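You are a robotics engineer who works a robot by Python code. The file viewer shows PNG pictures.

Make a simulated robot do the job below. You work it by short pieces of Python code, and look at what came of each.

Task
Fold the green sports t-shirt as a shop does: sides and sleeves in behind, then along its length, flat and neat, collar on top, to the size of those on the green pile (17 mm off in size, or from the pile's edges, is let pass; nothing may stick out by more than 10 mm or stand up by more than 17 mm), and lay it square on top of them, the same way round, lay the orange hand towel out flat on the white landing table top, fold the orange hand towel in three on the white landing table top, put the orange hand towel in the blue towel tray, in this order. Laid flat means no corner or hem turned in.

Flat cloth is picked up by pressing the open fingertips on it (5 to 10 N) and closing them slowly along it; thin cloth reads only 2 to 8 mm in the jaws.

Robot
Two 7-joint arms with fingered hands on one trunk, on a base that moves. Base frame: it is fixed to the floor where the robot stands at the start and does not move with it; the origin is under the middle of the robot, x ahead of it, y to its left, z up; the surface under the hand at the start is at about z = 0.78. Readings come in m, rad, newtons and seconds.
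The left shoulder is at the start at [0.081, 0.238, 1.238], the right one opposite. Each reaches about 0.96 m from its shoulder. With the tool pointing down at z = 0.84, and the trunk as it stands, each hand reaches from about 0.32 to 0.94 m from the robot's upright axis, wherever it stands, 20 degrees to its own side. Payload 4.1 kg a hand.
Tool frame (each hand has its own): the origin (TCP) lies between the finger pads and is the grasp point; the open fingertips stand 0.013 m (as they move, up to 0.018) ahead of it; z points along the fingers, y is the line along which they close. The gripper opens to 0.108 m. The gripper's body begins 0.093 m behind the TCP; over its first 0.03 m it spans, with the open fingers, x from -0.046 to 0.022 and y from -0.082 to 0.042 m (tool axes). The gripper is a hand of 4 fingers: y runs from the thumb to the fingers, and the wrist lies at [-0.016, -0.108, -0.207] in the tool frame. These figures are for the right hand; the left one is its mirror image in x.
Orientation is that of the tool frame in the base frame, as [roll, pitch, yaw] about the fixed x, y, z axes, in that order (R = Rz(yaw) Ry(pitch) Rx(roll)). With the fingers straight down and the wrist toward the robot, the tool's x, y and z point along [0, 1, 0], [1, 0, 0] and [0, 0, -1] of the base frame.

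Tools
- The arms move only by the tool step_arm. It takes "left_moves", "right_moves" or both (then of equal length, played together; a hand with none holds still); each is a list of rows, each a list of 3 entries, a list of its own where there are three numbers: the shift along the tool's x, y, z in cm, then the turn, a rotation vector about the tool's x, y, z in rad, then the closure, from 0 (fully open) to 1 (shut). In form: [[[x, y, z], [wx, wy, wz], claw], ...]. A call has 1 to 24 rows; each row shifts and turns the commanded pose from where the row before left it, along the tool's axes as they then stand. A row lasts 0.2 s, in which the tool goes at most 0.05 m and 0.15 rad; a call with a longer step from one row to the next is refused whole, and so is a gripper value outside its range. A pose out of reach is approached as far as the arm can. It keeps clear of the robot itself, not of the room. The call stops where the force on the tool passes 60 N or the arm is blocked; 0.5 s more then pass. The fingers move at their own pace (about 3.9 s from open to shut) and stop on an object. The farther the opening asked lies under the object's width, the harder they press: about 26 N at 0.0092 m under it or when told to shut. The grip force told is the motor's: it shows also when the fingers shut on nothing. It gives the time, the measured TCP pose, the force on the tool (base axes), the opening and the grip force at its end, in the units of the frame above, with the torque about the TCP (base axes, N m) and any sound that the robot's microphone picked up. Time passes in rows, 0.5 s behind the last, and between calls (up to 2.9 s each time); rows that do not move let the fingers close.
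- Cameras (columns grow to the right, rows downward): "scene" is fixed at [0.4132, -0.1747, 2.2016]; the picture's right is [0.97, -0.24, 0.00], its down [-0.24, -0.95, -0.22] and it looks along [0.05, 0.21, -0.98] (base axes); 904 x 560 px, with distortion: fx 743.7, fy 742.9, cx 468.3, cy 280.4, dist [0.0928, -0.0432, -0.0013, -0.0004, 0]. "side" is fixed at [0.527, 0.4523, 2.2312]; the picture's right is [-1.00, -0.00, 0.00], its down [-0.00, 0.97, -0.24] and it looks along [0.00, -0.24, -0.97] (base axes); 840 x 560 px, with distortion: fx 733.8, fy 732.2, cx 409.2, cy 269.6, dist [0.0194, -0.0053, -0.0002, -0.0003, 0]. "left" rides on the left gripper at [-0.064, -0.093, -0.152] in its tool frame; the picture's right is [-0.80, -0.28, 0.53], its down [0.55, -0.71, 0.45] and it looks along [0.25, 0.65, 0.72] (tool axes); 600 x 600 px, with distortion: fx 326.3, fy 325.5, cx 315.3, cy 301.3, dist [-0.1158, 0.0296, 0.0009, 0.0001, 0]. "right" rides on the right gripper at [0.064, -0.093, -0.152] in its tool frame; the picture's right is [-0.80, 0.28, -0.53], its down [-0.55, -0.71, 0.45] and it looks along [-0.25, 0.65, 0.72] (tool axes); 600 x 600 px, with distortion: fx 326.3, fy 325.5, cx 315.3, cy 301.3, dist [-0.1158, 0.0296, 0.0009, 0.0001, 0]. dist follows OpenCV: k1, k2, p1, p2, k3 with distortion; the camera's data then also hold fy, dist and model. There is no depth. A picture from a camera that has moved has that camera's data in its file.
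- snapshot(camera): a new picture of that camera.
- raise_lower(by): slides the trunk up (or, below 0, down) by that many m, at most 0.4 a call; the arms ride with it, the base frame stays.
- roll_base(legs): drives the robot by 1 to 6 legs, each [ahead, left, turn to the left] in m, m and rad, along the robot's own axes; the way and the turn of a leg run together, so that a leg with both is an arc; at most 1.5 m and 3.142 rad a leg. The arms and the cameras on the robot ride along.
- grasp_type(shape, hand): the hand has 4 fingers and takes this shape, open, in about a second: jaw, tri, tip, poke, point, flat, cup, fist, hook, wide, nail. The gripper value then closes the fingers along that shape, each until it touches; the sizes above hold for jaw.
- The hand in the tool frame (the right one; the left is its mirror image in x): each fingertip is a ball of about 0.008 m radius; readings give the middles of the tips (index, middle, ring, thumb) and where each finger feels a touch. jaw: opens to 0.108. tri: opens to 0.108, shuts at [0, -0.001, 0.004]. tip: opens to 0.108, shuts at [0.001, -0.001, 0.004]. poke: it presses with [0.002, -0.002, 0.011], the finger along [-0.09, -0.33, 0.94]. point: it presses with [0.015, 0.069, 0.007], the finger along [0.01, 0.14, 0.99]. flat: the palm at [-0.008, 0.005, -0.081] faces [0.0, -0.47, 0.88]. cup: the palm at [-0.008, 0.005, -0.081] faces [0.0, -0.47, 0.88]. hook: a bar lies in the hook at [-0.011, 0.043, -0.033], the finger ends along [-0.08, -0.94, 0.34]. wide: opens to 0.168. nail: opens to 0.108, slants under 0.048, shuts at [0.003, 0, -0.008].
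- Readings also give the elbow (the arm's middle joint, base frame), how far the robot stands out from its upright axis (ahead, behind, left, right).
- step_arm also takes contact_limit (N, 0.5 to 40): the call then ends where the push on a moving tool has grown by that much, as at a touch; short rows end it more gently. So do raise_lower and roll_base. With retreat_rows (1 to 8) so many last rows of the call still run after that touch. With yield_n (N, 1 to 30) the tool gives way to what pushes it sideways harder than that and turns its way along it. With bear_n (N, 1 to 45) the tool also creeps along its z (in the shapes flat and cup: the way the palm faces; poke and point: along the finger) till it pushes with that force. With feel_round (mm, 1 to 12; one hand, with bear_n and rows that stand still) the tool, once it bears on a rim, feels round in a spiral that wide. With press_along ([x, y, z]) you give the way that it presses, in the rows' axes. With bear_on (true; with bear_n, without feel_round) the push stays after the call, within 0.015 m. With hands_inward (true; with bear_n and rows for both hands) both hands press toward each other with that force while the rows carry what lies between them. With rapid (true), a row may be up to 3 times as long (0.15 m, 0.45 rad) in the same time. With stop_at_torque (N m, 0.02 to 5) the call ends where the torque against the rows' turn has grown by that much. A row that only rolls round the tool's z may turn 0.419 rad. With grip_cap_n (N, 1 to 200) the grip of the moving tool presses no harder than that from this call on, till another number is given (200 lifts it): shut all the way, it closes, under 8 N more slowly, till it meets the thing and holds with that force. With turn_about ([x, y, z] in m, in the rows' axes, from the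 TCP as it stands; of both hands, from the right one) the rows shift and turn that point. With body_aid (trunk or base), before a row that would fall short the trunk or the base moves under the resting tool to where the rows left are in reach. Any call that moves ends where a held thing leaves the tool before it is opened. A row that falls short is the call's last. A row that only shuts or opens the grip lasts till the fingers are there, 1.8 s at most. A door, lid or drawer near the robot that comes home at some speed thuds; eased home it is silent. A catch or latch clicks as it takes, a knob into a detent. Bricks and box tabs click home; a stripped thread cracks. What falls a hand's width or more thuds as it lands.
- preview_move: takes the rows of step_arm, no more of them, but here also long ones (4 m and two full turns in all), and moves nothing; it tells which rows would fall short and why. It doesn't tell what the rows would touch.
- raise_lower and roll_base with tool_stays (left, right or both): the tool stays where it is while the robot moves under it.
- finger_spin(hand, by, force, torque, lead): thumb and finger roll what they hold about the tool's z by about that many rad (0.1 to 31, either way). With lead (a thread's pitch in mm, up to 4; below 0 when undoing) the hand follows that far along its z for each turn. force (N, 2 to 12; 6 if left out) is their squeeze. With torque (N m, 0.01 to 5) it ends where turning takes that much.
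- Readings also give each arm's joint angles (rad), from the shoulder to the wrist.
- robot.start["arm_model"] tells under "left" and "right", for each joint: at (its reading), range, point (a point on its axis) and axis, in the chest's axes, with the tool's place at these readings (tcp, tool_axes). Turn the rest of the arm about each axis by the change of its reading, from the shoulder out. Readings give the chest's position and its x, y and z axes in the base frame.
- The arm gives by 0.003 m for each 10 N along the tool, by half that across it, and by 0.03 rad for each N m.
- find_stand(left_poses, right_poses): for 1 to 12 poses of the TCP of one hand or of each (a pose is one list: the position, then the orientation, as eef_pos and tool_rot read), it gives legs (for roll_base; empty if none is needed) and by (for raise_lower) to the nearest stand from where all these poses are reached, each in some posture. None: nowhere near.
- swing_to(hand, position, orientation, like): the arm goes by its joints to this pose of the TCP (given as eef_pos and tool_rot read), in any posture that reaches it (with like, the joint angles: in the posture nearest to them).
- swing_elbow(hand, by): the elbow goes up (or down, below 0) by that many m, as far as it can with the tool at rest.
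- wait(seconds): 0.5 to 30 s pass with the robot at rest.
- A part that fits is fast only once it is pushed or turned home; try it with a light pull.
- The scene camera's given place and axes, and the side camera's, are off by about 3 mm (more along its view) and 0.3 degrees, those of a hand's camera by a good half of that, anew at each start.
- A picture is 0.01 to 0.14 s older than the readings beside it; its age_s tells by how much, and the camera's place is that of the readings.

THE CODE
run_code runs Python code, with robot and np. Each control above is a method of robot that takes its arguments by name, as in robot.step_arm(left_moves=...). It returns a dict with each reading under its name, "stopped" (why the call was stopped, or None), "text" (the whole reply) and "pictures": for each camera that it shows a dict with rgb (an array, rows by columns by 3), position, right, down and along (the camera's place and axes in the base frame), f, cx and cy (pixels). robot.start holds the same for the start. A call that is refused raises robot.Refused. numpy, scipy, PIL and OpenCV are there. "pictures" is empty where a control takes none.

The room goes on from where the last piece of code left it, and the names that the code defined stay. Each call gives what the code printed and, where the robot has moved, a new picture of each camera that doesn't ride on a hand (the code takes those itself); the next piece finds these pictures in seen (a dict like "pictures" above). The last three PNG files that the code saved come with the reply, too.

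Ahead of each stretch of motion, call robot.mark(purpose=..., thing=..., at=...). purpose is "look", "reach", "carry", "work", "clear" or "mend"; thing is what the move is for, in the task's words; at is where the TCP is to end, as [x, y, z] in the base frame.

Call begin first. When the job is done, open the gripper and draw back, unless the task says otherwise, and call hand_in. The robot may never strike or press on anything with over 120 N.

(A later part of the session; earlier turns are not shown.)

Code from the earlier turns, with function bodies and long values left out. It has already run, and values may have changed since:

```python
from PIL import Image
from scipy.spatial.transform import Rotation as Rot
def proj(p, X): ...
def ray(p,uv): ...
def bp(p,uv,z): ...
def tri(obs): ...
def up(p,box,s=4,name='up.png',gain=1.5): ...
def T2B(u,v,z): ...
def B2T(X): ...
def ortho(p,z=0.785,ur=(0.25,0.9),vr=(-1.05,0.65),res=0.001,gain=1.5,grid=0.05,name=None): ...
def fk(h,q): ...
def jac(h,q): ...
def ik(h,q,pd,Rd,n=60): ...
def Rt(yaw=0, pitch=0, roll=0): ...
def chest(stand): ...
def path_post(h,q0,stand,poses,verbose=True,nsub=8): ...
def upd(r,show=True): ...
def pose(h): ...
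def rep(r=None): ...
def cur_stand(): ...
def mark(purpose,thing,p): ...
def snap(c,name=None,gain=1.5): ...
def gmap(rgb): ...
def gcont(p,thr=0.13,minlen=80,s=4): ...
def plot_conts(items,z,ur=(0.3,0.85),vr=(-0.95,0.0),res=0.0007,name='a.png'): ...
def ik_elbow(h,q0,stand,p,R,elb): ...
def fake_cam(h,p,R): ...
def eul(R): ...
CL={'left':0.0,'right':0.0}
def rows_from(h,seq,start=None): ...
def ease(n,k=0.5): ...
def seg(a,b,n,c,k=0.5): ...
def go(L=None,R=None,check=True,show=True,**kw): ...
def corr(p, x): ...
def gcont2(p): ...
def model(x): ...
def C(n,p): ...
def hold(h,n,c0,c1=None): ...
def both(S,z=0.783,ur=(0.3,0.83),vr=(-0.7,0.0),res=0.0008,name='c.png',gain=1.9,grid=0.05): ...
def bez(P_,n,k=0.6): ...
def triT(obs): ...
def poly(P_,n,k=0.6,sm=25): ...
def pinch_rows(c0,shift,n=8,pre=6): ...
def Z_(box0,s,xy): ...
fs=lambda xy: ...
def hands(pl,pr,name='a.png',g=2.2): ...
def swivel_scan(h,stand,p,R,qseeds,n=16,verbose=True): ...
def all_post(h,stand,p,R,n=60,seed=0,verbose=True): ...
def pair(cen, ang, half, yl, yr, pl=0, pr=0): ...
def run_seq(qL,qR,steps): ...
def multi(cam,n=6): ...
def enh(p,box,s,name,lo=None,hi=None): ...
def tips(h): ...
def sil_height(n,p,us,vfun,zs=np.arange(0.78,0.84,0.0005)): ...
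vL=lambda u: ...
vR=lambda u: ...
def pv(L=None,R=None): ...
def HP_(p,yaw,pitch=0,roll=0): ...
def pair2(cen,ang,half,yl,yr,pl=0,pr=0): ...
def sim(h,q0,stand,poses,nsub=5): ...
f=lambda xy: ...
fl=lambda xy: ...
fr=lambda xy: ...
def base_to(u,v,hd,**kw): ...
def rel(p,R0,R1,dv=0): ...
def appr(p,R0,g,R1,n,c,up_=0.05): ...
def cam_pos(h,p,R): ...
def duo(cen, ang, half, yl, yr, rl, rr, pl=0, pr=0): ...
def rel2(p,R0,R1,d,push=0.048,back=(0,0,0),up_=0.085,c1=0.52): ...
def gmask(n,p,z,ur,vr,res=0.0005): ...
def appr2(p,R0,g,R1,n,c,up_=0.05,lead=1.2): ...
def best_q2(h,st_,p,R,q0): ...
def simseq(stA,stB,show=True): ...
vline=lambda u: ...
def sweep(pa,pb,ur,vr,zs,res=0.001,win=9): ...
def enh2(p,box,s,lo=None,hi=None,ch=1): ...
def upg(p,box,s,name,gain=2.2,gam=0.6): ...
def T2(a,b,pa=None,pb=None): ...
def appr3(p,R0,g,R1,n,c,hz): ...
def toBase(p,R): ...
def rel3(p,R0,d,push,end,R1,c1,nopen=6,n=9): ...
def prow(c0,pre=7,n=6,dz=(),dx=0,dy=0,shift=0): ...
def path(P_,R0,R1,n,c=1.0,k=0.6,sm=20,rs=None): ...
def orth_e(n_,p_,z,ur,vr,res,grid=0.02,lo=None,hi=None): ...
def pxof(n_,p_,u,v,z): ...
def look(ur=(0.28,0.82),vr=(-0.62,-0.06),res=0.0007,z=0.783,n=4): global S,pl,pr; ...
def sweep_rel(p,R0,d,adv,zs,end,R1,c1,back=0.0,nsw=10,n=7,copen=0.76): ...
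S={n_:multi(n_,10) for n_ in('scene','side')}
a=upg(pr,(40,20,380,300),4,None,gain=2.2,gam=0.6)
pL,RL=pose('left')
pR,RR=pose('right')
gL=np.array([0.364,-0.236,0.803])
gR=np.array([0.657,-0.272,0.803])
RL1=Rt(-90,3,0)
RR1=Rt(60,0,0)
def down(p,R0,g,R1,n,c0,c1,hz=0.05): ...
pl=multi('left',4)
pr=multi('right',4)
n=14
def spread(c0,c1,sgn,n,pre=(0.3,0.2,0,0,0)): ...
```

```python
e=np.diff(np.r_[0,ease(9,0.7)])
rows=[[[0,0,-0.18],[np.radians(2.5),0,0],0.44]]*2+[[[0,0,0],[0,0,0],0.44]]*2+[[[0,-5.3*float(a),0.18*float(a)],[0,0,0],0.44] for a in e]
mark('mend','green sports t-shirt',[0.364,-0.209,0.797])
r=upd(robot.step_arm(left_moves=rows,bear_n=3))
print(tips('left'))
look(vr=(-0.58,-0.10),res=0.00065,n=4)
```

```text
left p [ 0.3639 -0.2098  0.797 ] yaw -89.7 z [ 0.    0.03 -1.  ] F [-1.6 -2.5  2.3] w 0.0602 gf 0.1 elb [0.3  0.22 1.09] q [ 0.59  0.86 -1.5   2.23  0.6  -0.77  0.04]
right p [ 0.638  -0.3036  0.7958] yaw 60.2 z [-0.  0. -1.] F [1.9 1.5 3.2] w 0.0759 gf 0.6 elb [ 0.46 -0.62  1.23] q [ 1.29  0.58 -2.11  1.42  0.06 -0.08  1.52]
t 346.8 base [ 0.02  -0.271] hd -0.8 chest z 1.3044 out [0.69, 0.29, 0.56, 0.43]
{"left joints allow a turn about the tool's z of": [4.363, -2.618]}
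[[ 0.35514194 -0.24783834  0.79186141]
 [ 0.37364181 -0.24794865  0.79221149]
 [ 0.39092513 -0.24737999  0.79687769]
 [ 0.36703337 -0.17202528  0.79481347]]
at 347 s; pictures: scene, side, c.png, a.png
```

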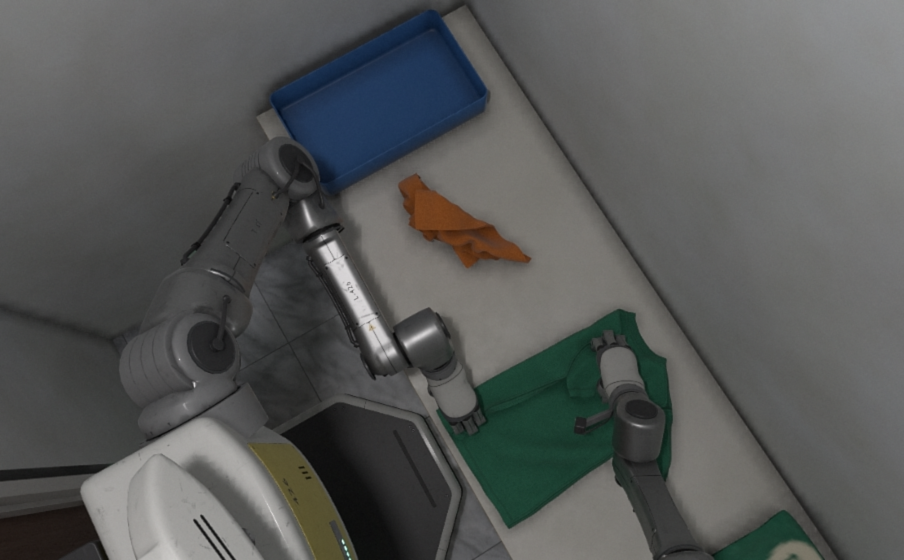

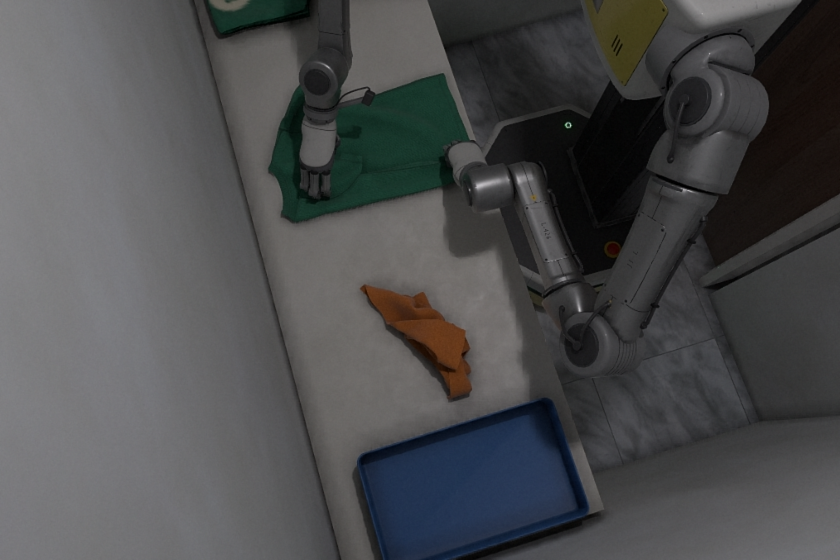

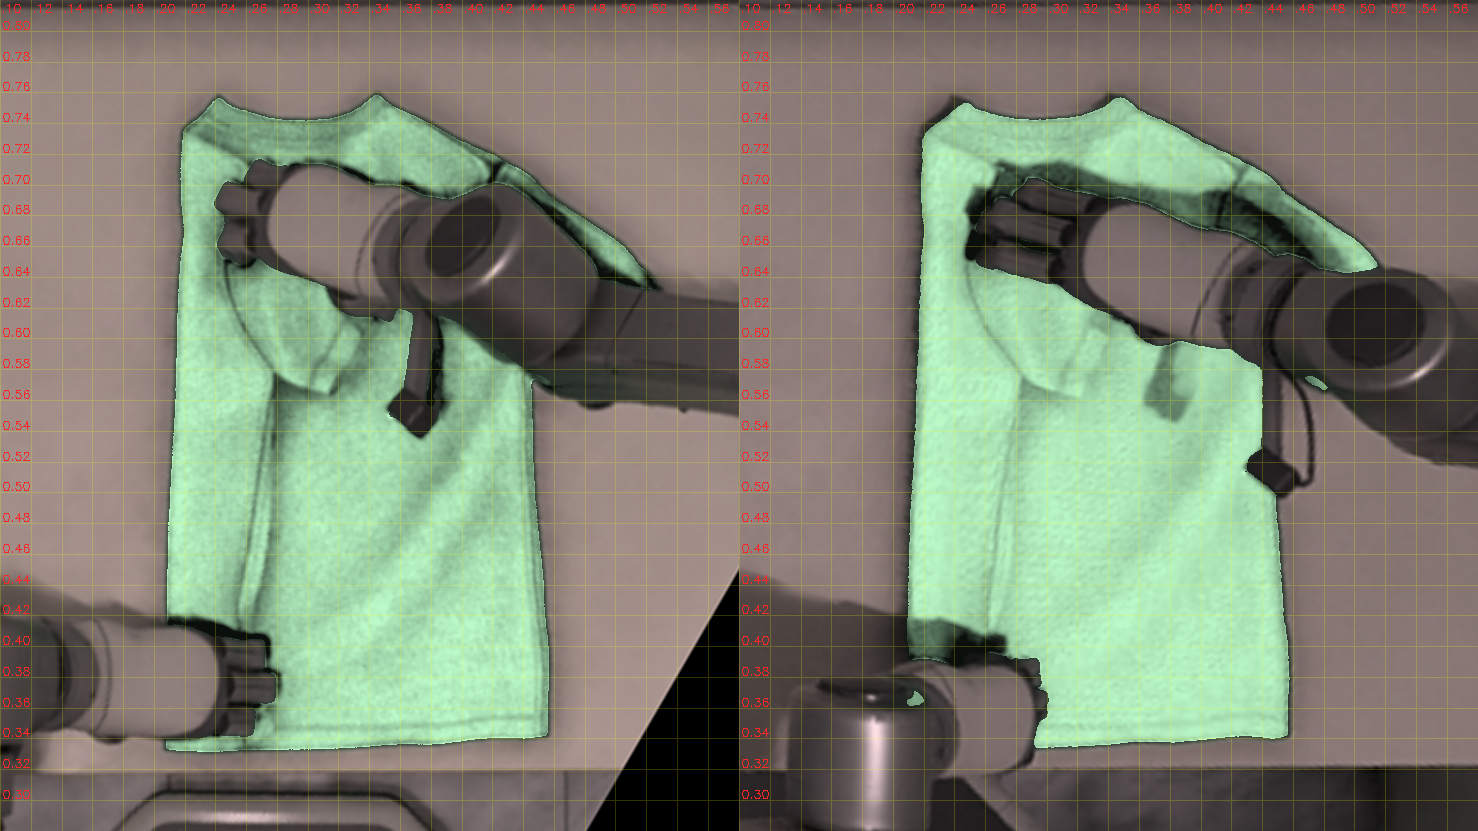

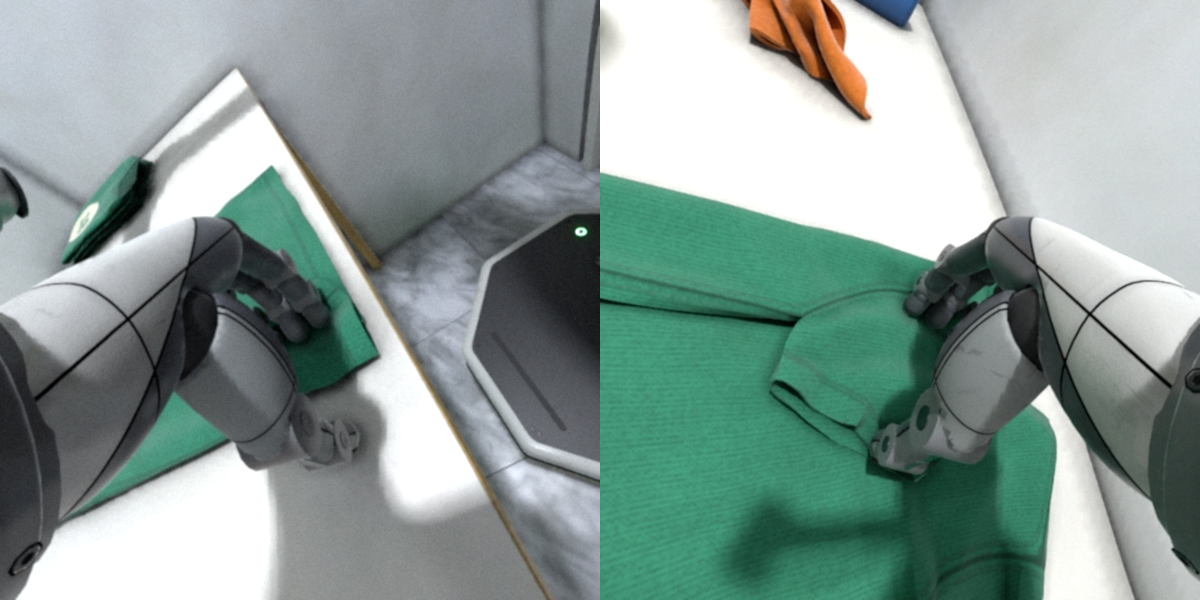

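```python
pL,RL=pose('left'); pR,RR=pose('right')
def hop(p,R0,g,R1,n,c0,c1,h=0.055,k=0.7,nc=None):
    p=np.array(p,float); g=np.array(g,float); zt=max(p[2],g[2])+h
    pts=bez([p,p+[0,0,h],np.r_[(0.5*p+0.5*g)[:2],zt+0.01],g+[0,0,h],g],n,k)
    rv=Rot.from_matrix(R0.T@R1).as_rotvec(); s=np.clip((ease(n,0.6)-0.06)*1.3,0,1); nc=nc or n-5
    return [(q,R0@Rot.from_rotvec(rv*a).as_matrix(),c0+(c1-c0)*min(1,max(0,i-1)/nc)) for i,(q,a) in enumerate(zip(pts,s))]
gL=np.array([0.363,-0.429,0.803]); gR=np.array([0.621,-0.488,0.804]); n=14
mark('reach','green sports t-shirt',gR)
r=go(L=hop(pL,RL,gL,Rt(-88,0,0),n,0.44,0.72),R=hop(pR,RR,gR,Rt(86,0,0),n,0.2,0.655))
print(tips('left'),tips('right'))
look(vr=(-0.58,-0.10),res=0.00065,n=4)
Image.fromarray(np.hstack([orth_e('left',pl,0.784,(0.31,0.47),(-0.50,-0.34),0.00022,grid=0.01),orth_e('right',pr,0.784,(0.54,0.70),(-0.57,-0.41),0.00022,grid=0.01)])).save('b.png')
```

```text
left p [ 0.3619 -0.4275  0.8002] yaw -88.2 z [-0.    0.01 -1.  ] F [-1.7 -2.3 -1.1] w 0.0304 gf 0.1 elb [0.35 0.02 1.01] q [ 0.67  0.3  -1.49  1.93  0.51 -0.98  0.25]
right p [ 0.621  -0.4888  0.8029] yaw 85.8 z [-0. -0. -1.] F [ 0.4  1.  -0.6] w 0.0371 gf 0.0 elb [ 0.42 -0.72  1.25] q [ 1.23  0.85 -2.13  1.29 -0.06  0.52  1.09]
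t 350.8 base [ 0.02  -0.271] hd -0.8 chest z 1.3044 out [0.67, 0.29, 0.36, 0.53]
{"left joints allow a turn about the tool's z of": [2.618, -1.396], "right joints allow a turn about the tool's z of": [3.491, -4.887]}
[[ 0.35495813 -0.45061352  0.79647304]
 [ 0.37257309 -0.45085642  0.7958294 ]
 [ 0.39009326 -0.45095412  0.80008779]
 [ 0.36271255 -0.40416257  0.79804394]] [[ 0.61399214 -0.46171457  0.79897581]
 [ 0.63286118 -0.46279792  0.79783753]
 [ 0.64980911 -0.46423403  0.80160384]
 [ 0.62053471 -0.5161369   0.79974049]]
at 351 s; pictures: scene, side, c.png, a.png, b.png
```

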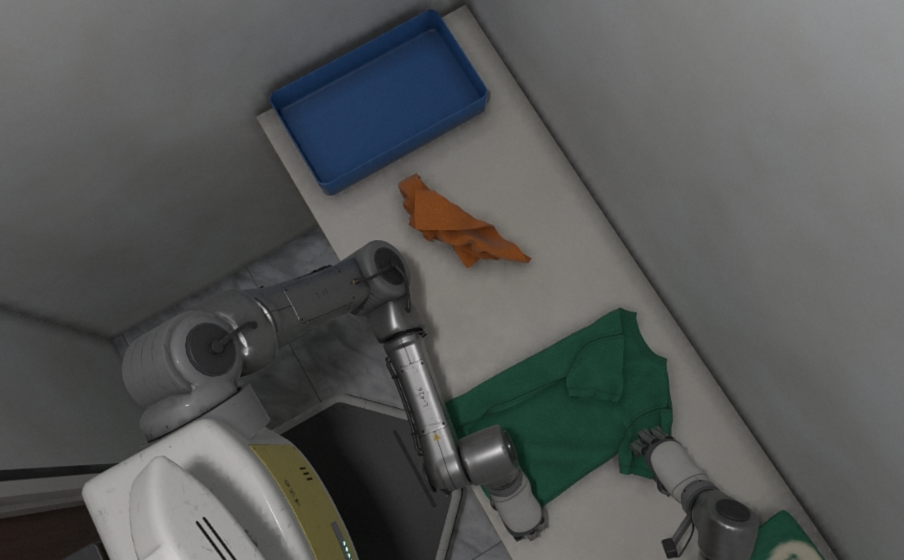

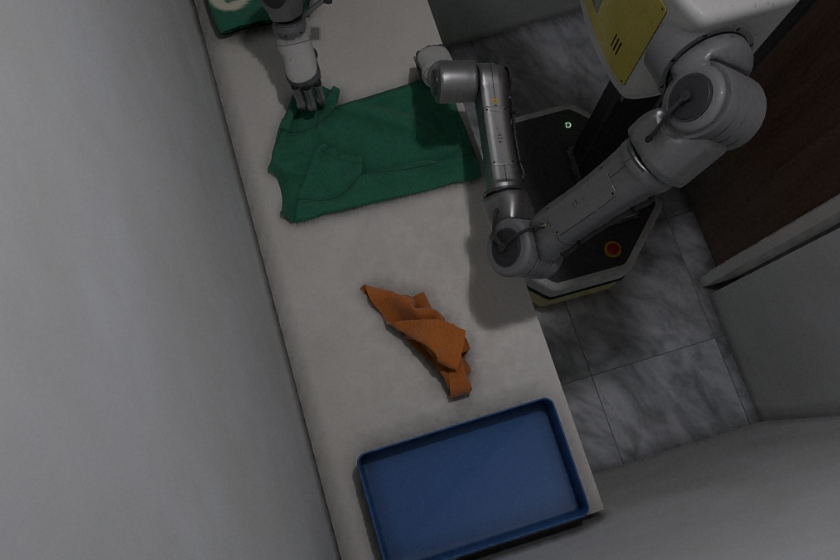

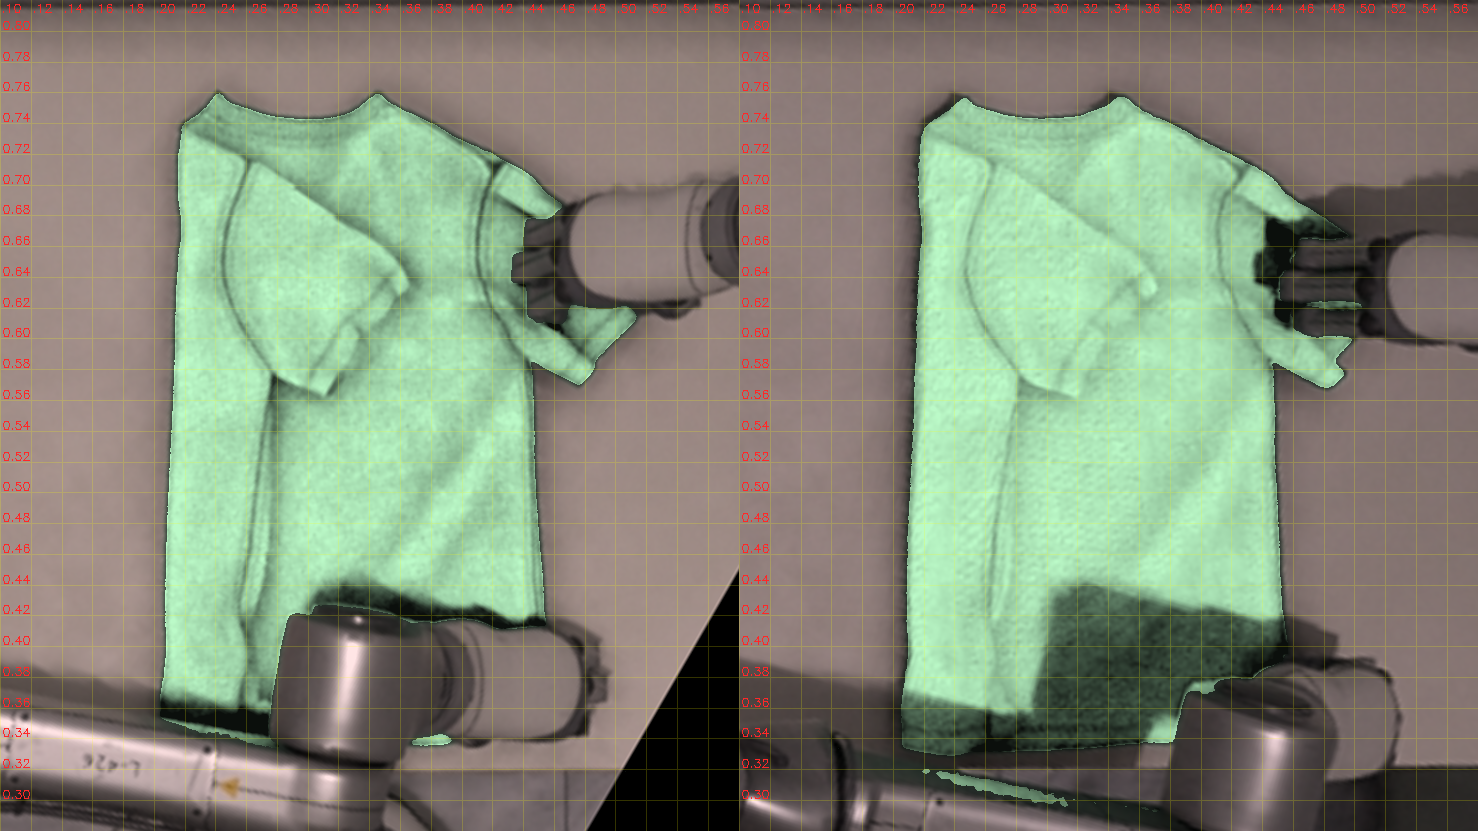

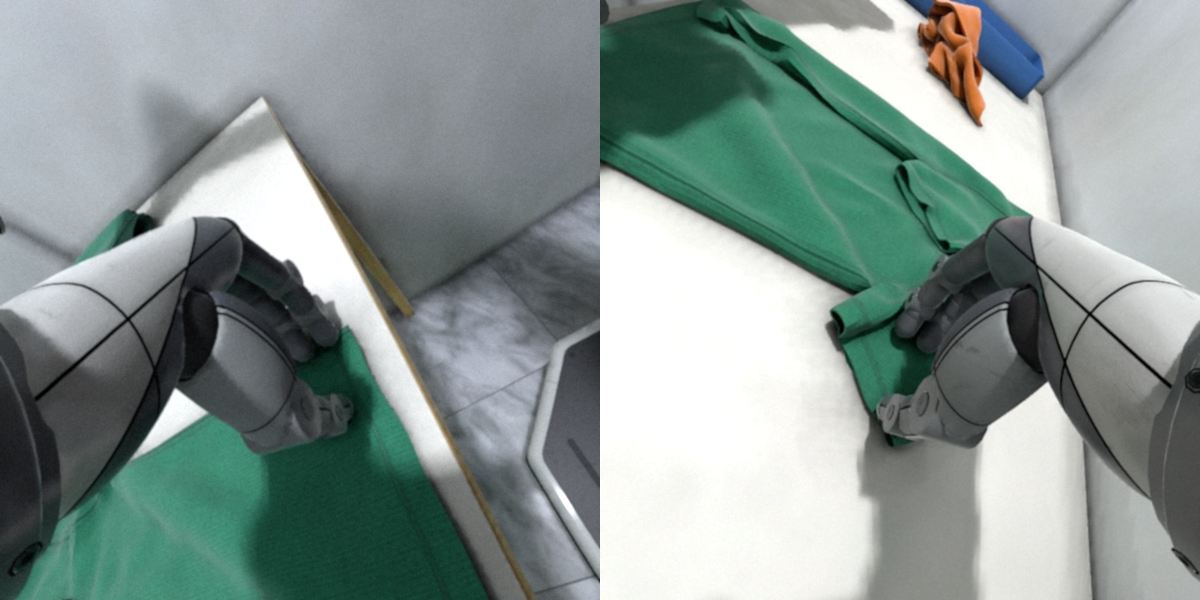

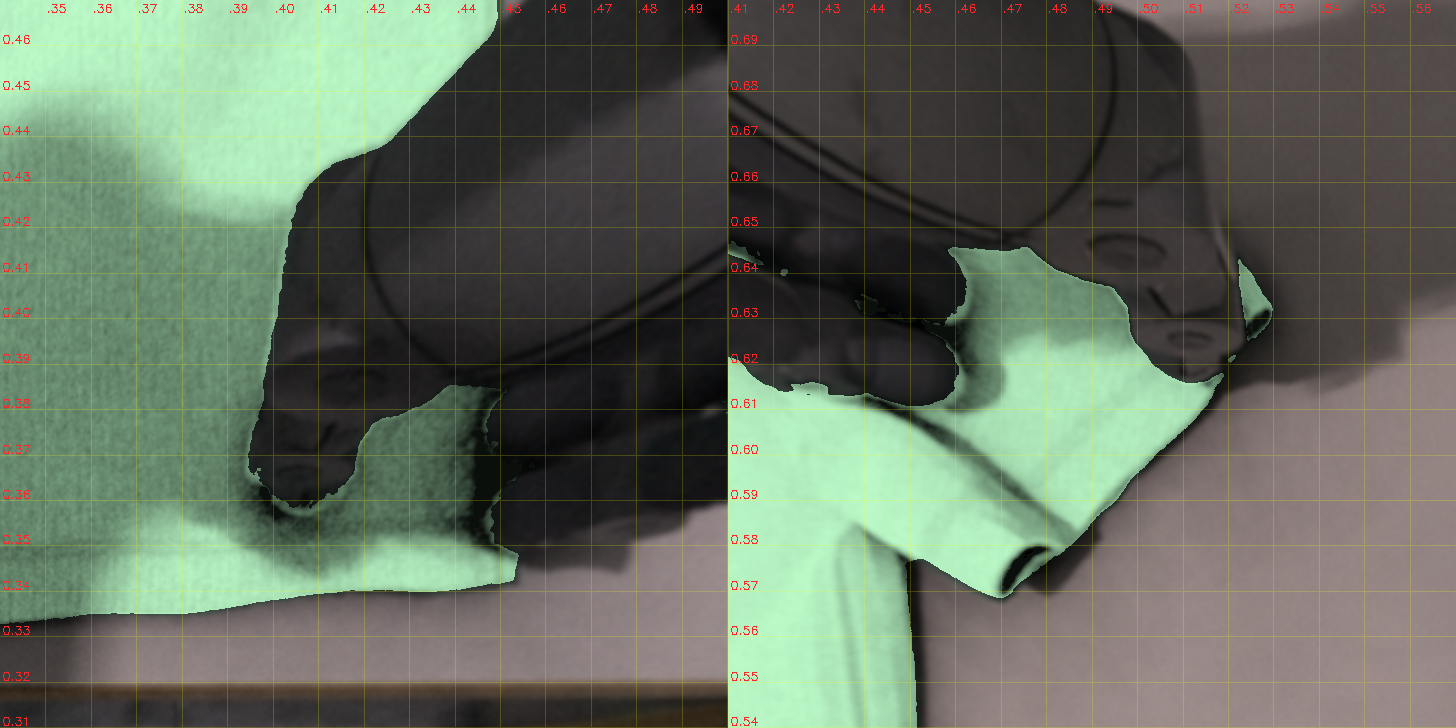

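```python
mark('work','green sports t-shirt',[0.621,-0.483,0.793])
r=upd(robot.step_arm(left_moves=prow(0.72,pre=6,n=8,dz=(0.2,0.3),dy=-0.2,shift=-0.003),right_moves=prow(0.655,pre=6,n=8,dz=(0.35,0.4),shift=0.005),bear_n=6.5)); CL['left']=CL['right']=1.0
print(tips('left'),tips('right'))
look(vr=(-0.58,-0.10),res=0.00065,n=4)
```

```text
left p [ 0.3612 -0.4227  0.7934] yaw -88.3 z [-0.  0. -1.] F [-3.4 -1.5  6.6] w 0.0053 gf 26.6 elb [0.34 0.03 1.01] q [ 0.66  0.31 -1.5   1.92  0.51 -0.95  0.24]
right p [ 0.6212 -0.4829  0.7934] yaw 86.3 z [ 0.  0. -1.] F [ 0.9 -1.   7.7] w 0.0046 gf 25.7 elb [ 0.42 -0.71  1.24] q [ 1.21  0.83 -2.12  1.25 -0.06  0.52  1.08]
t 356.1 base [ 0.02  -0.271] hd -0.8 chest z 1.3044 out [0.67, 0.29, 0.36, 0.52]
{'left_mean force': [-0.75, -2.11, 7.73], 'right_mean force': [1.3, -1.06, 8.36], "left joints allow a turn about the tool's z of": [2.618, -1.571], "right joints allow a turn about the tool's z of": [3.491, -4.887]}
[[ 0.35629455 -0.43364015  0.78968205]
 [ 0.37165553 -0.42479863  0.79294978]
 [ 0.38811648 -0.42661829  0.79307592]
 [ 0.35768693 -0.42571724  0.79560395]] [[ 0.61512876 -0.47338261  0.79023271]
 [ 0.6315985  -0.47594338  0.79022732]
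 [ 0.64862169 -0.47924833  0.79221941]
 [ 0.61790426 -0.48789706  0.79208133]]
at 356 s; pictures: scene, side, c.png, a.png
```

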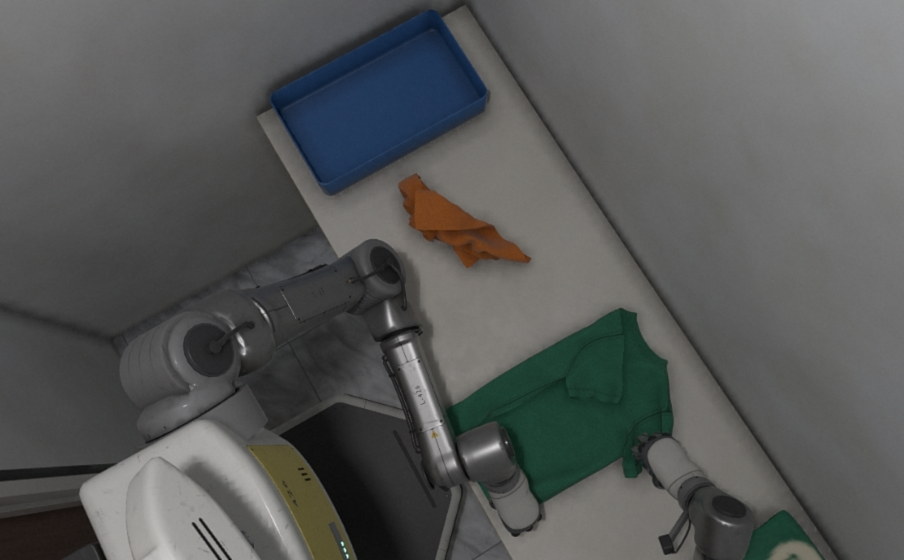

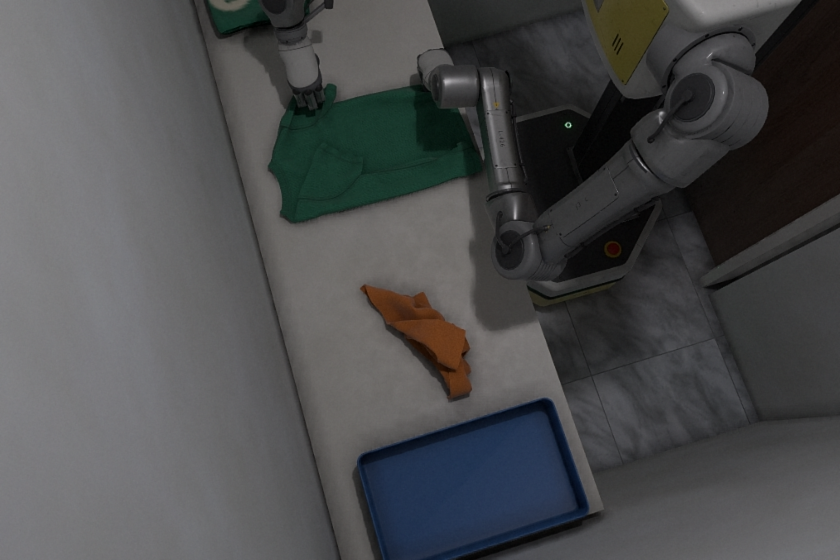

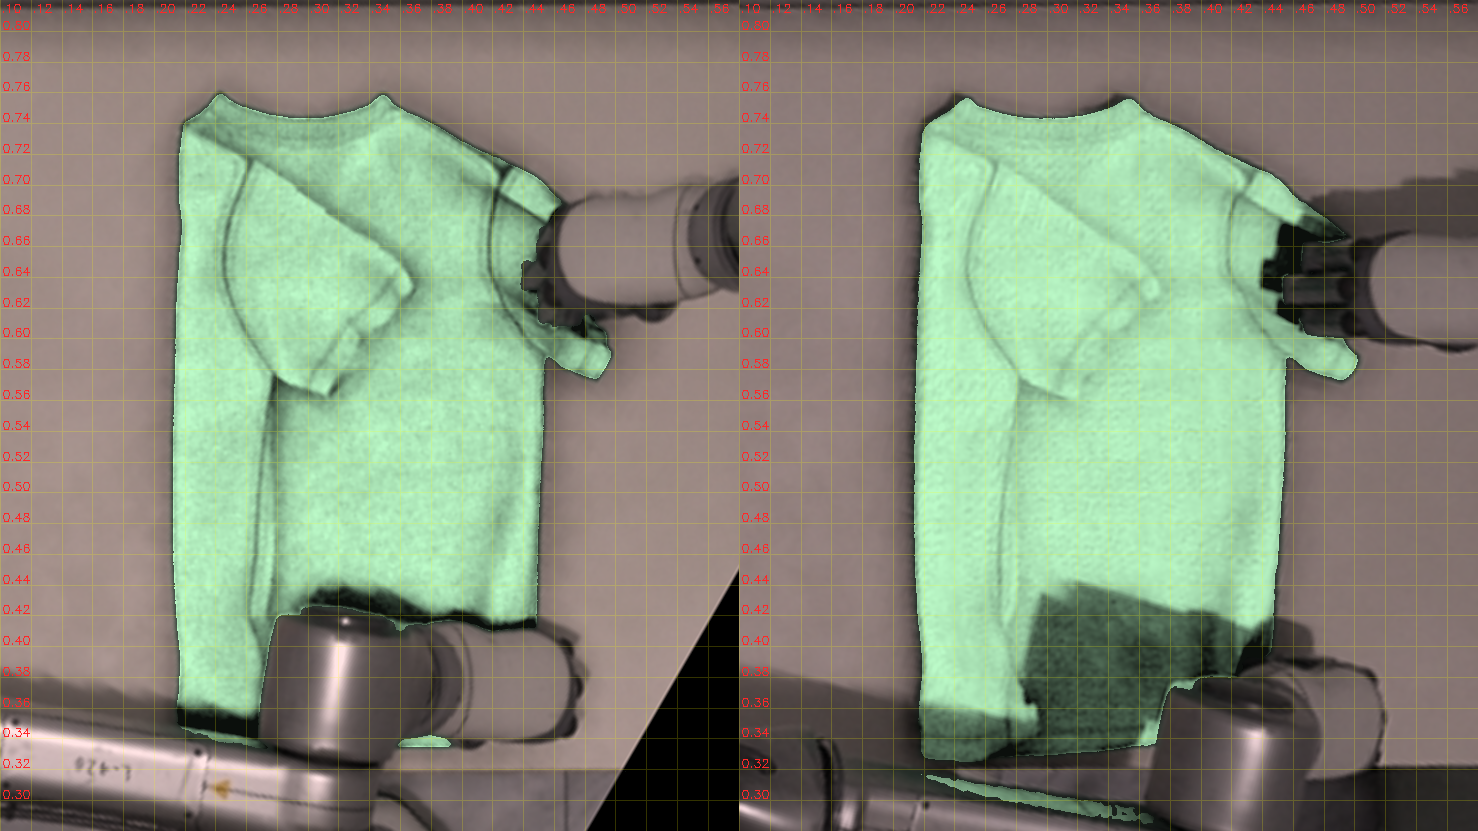

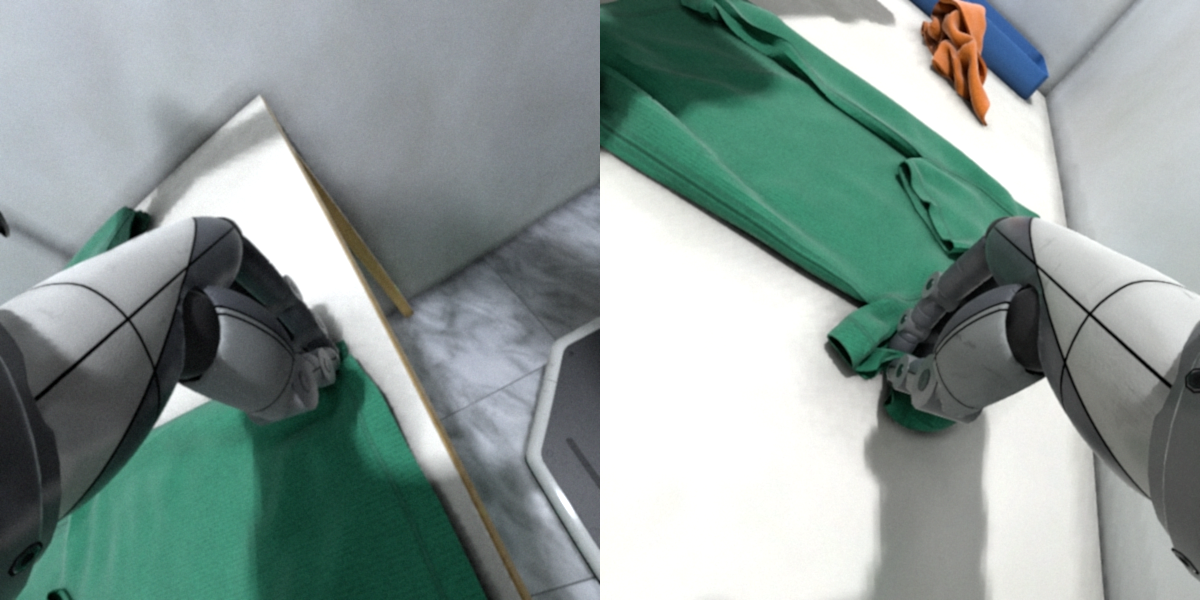

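```python
pL,RL=pose('left'); pR,RR=pose('right')
n=19
gL=np.array([0.357,-0.346,0.807]); gR=np.array([0.625,-0.313,0.821])
rowsL=path([pL,[0.361,-0.414,0.813],[0.360,-0.387,0.828],[0.358,-0.360,0.821],gL],RL,RL,n,1.0,k=0.6,sm=25)
rowsR=path([pR,[0.623,-0.462,0.827],[0.627,-0.394,0.866],[0.627,-0.340,0.849],gR],RR,Rt(88,0,0),n,1.0,k=0.6,sm=25)
mark('work','green sports t-shirt',gR)
r=go(L=rowsL,R=rowsR)
look(vr=(-0.50,-0.14),res=0.00055,n=6,z=0.787)
```

```text
STOPPED: stopped in row 9 (left hand): the held thing left the tool; the commanded pose is now the measured one
left p [ 0.3611 -0.3939  0.8193] yaw -88.2 z [-0.    0.01 -1.  ] F [-1.  -1.2 -0.6] w 0.0 gf 1.2 elb [0.35 0.05 1.02] q [ 0.67  0.39 -1.48  2.05  0.52 -1.01  0.26]
right p [ 0.6258 -0.4166  0.8491] yaw 86.7 z [-0. -0. -1.] F [ 1.5  0.2 -1.2] w 0.0003 gf 26.9 elb [ 0.44 -0.69  1.28] q [ 1.37  0.8  -2.16  1.4  -0.09  0.44  1.24]
t 358.5 base [ 0.02  -0.271] hd -0.8 chest z 1.3044 out [0.67, 0.29, 0.39, 0.5]
{"left joints allow a turn about the tool's z of": [3.491, -1.745], "right joints allow a turn about the tool's z of": [3.316, -6.283], 'stopped in row 9 (left hand)': 'the held thing left the tool; the commanded pose is now the measured one'}
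at 359 s; pictures: scene, side, c.png, a.png
```

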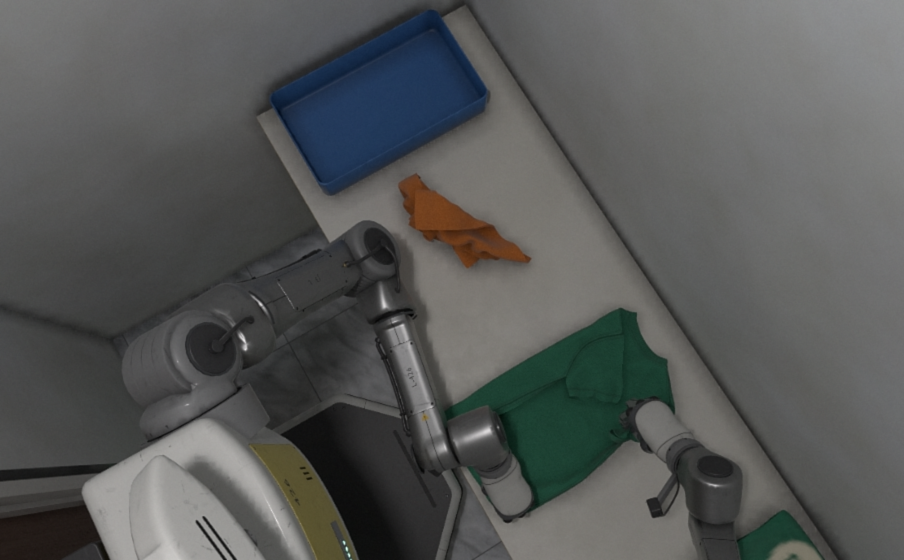

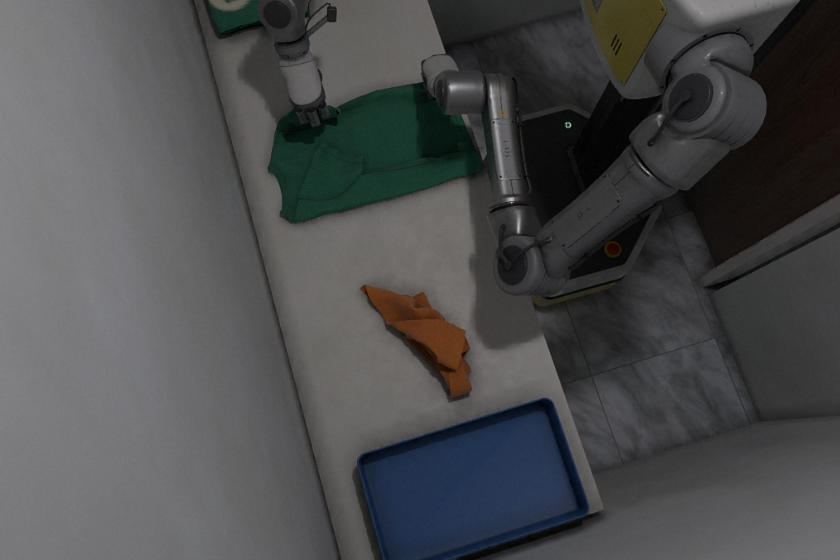

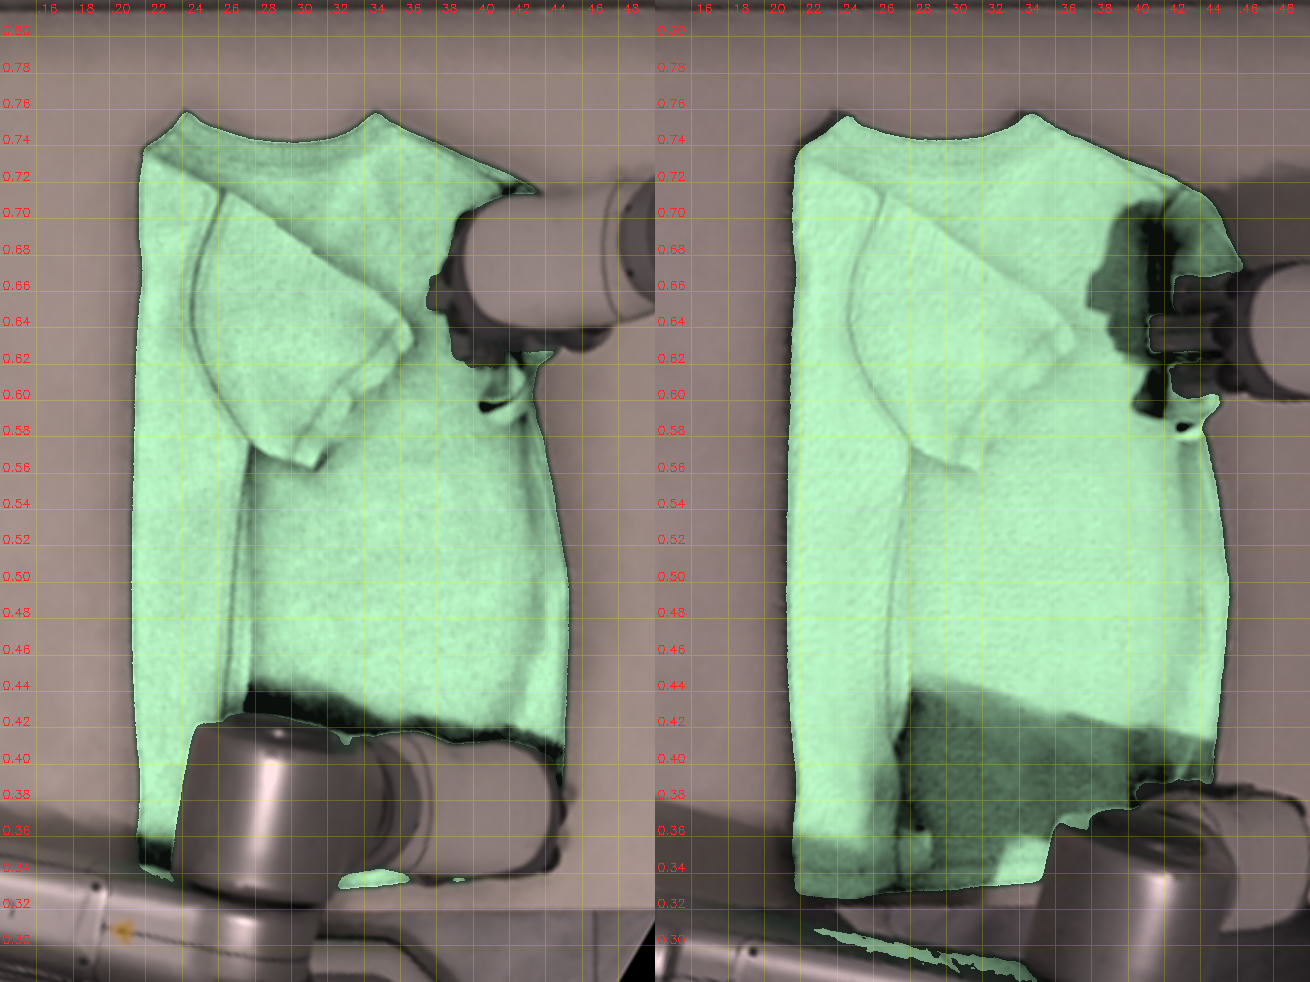

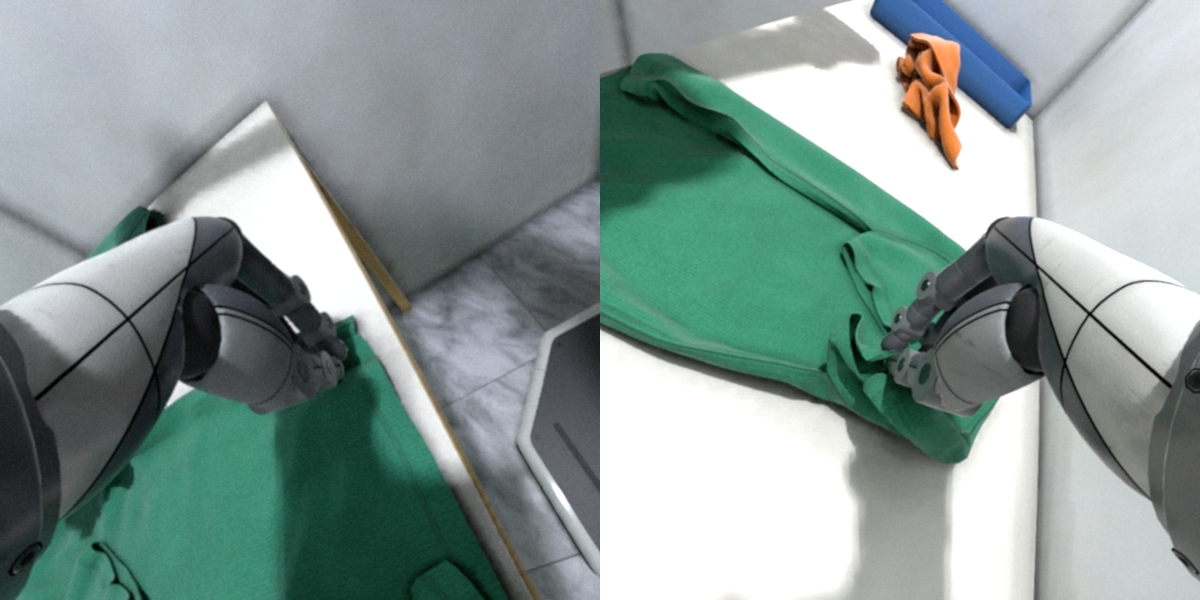

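```python
pl=multi('left',8); pr=multi('right',8)
Image.fromarray(np.hstack([upg(pl,(270,270,420,450),5,None,gain=2.4,gam=0.6),upg(pr,(200,290,400,470),5,None,gain=2.4,gam=0.6)])).save('a.png')
Image.fromarray(orth_e('left',pl,0.786,(0.31,0.50),(-0.48,-0.30),0.00022,grid=0.01)).save('b.png')
print(tips('left'))
```

```text
[[ 0.35266854 -0.40541118  0.8142207 ]
 [ 0.37127043 -0.39553188  0.81506278]
 [ 0.38766878 -0.39495491  0.81923067]
 [ 0.35849483 -0.3931518   0.81761214]]
at 359 s; pictures: a.png, b.png
```

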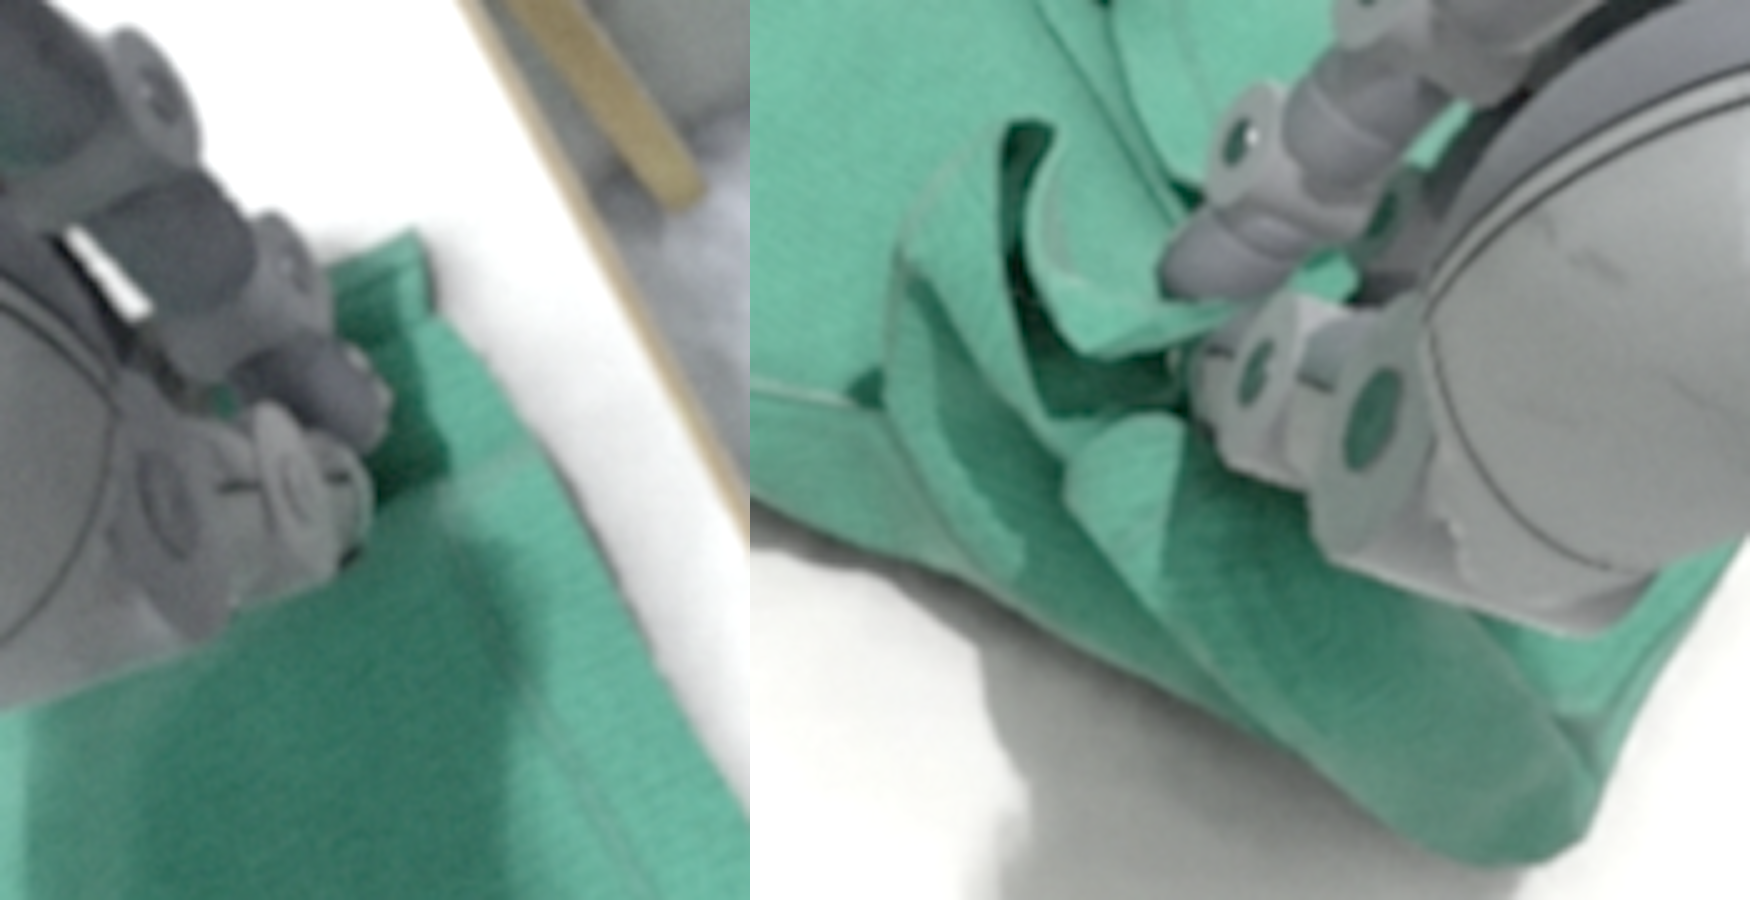

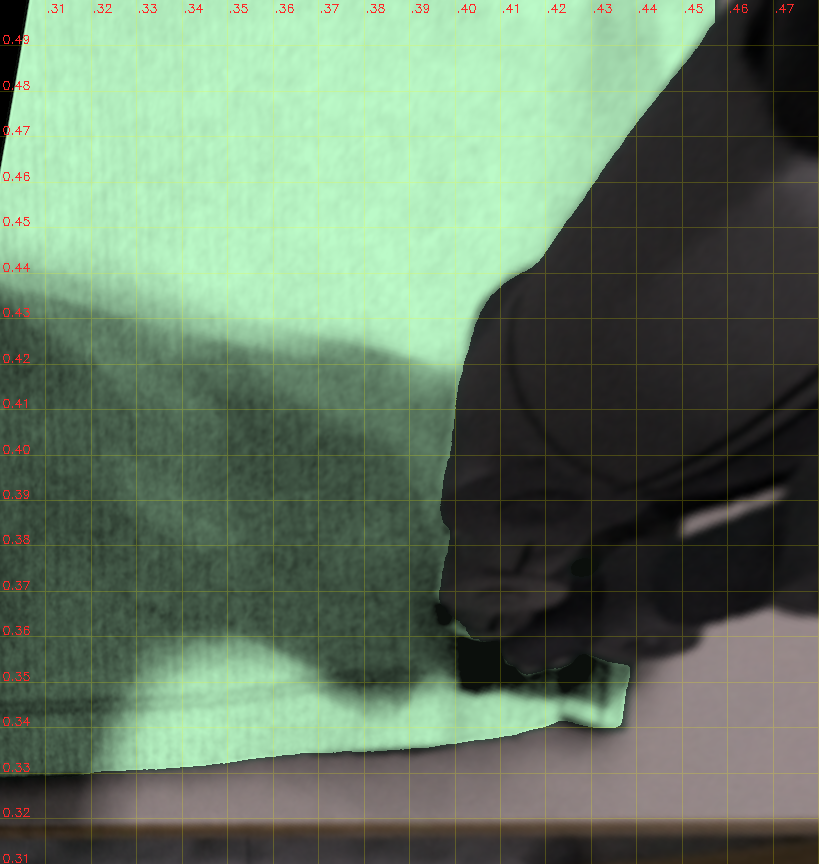

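```python
pL,RL=pose('left')
R1=Rt(-92,4,0); g=np.array([0.365,-0.4135,0.801]); n=8; c0=0.71
pts=bez([pL,np.r_[g[:2],0.826],g],n,0.5)
rv=Rot.from_matrix(RL.T@R1).as_rotvec()
rows=[(q,RL@Rot.from_rotvec(rv*min(1,(i+1)/5)).as_matrix(),max(c0,1-0.06*(i+1))) for i,q in enumerate(pts)]
mark('mend','green sports t-shirt',g)
r=go(L=rows); print(tips('left'))
pl=multi('left',6)
upg(pl,(250,280,430,470),5,'a.png',gain=2.4,gam=0.6)
Image.fromarray(orth_e('left',pl,0.785,(0.31,0.50),(-0.48,-0.30),0.00022,grid=0.01)).save('b.png')
```

```text
left p [ 0.3654 -0.4139  0.8009] yaw -91.9 z [ 0.   -0.07 -1.  ] F [-0.4 -1.   1.1] w 0.0325 gf 0.2 elb [0.35 0.05 1.02] q [ 0.67  0.37 -1.49  1.96  0.56 -0.86  0.15]
right p [ 0.626  -0.4173  0.8488] yaw 86.8 z [-0. -0. -1.] F [ 1.6  0.5 -1.1] w 0.0 gf 25.4 elb [ 0.44 -0.69  1.28] q [ 1.37  0.8  -2.16  1.4  -0.08  0.44  1.23]
t 361.1 base [ 0.02  -0.271] hd -0.8 chest z 1.3044 out [0.67, 0.29, 0.38, 0.5]
{"left joints allow a turn about the tool's z of": [3.142, -1.571]}
[[ 0.35522438 -0.43682291  0.79851095]
 [ 0.37539754 -0.43802241  0.79800616]
 [ 0.39210383 -0.4376108   0.80340434]
 [ 0.36746195 -0.39026929  0.79591442]]
at 361 s; pictures: scene, side, a.png, b.png
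```

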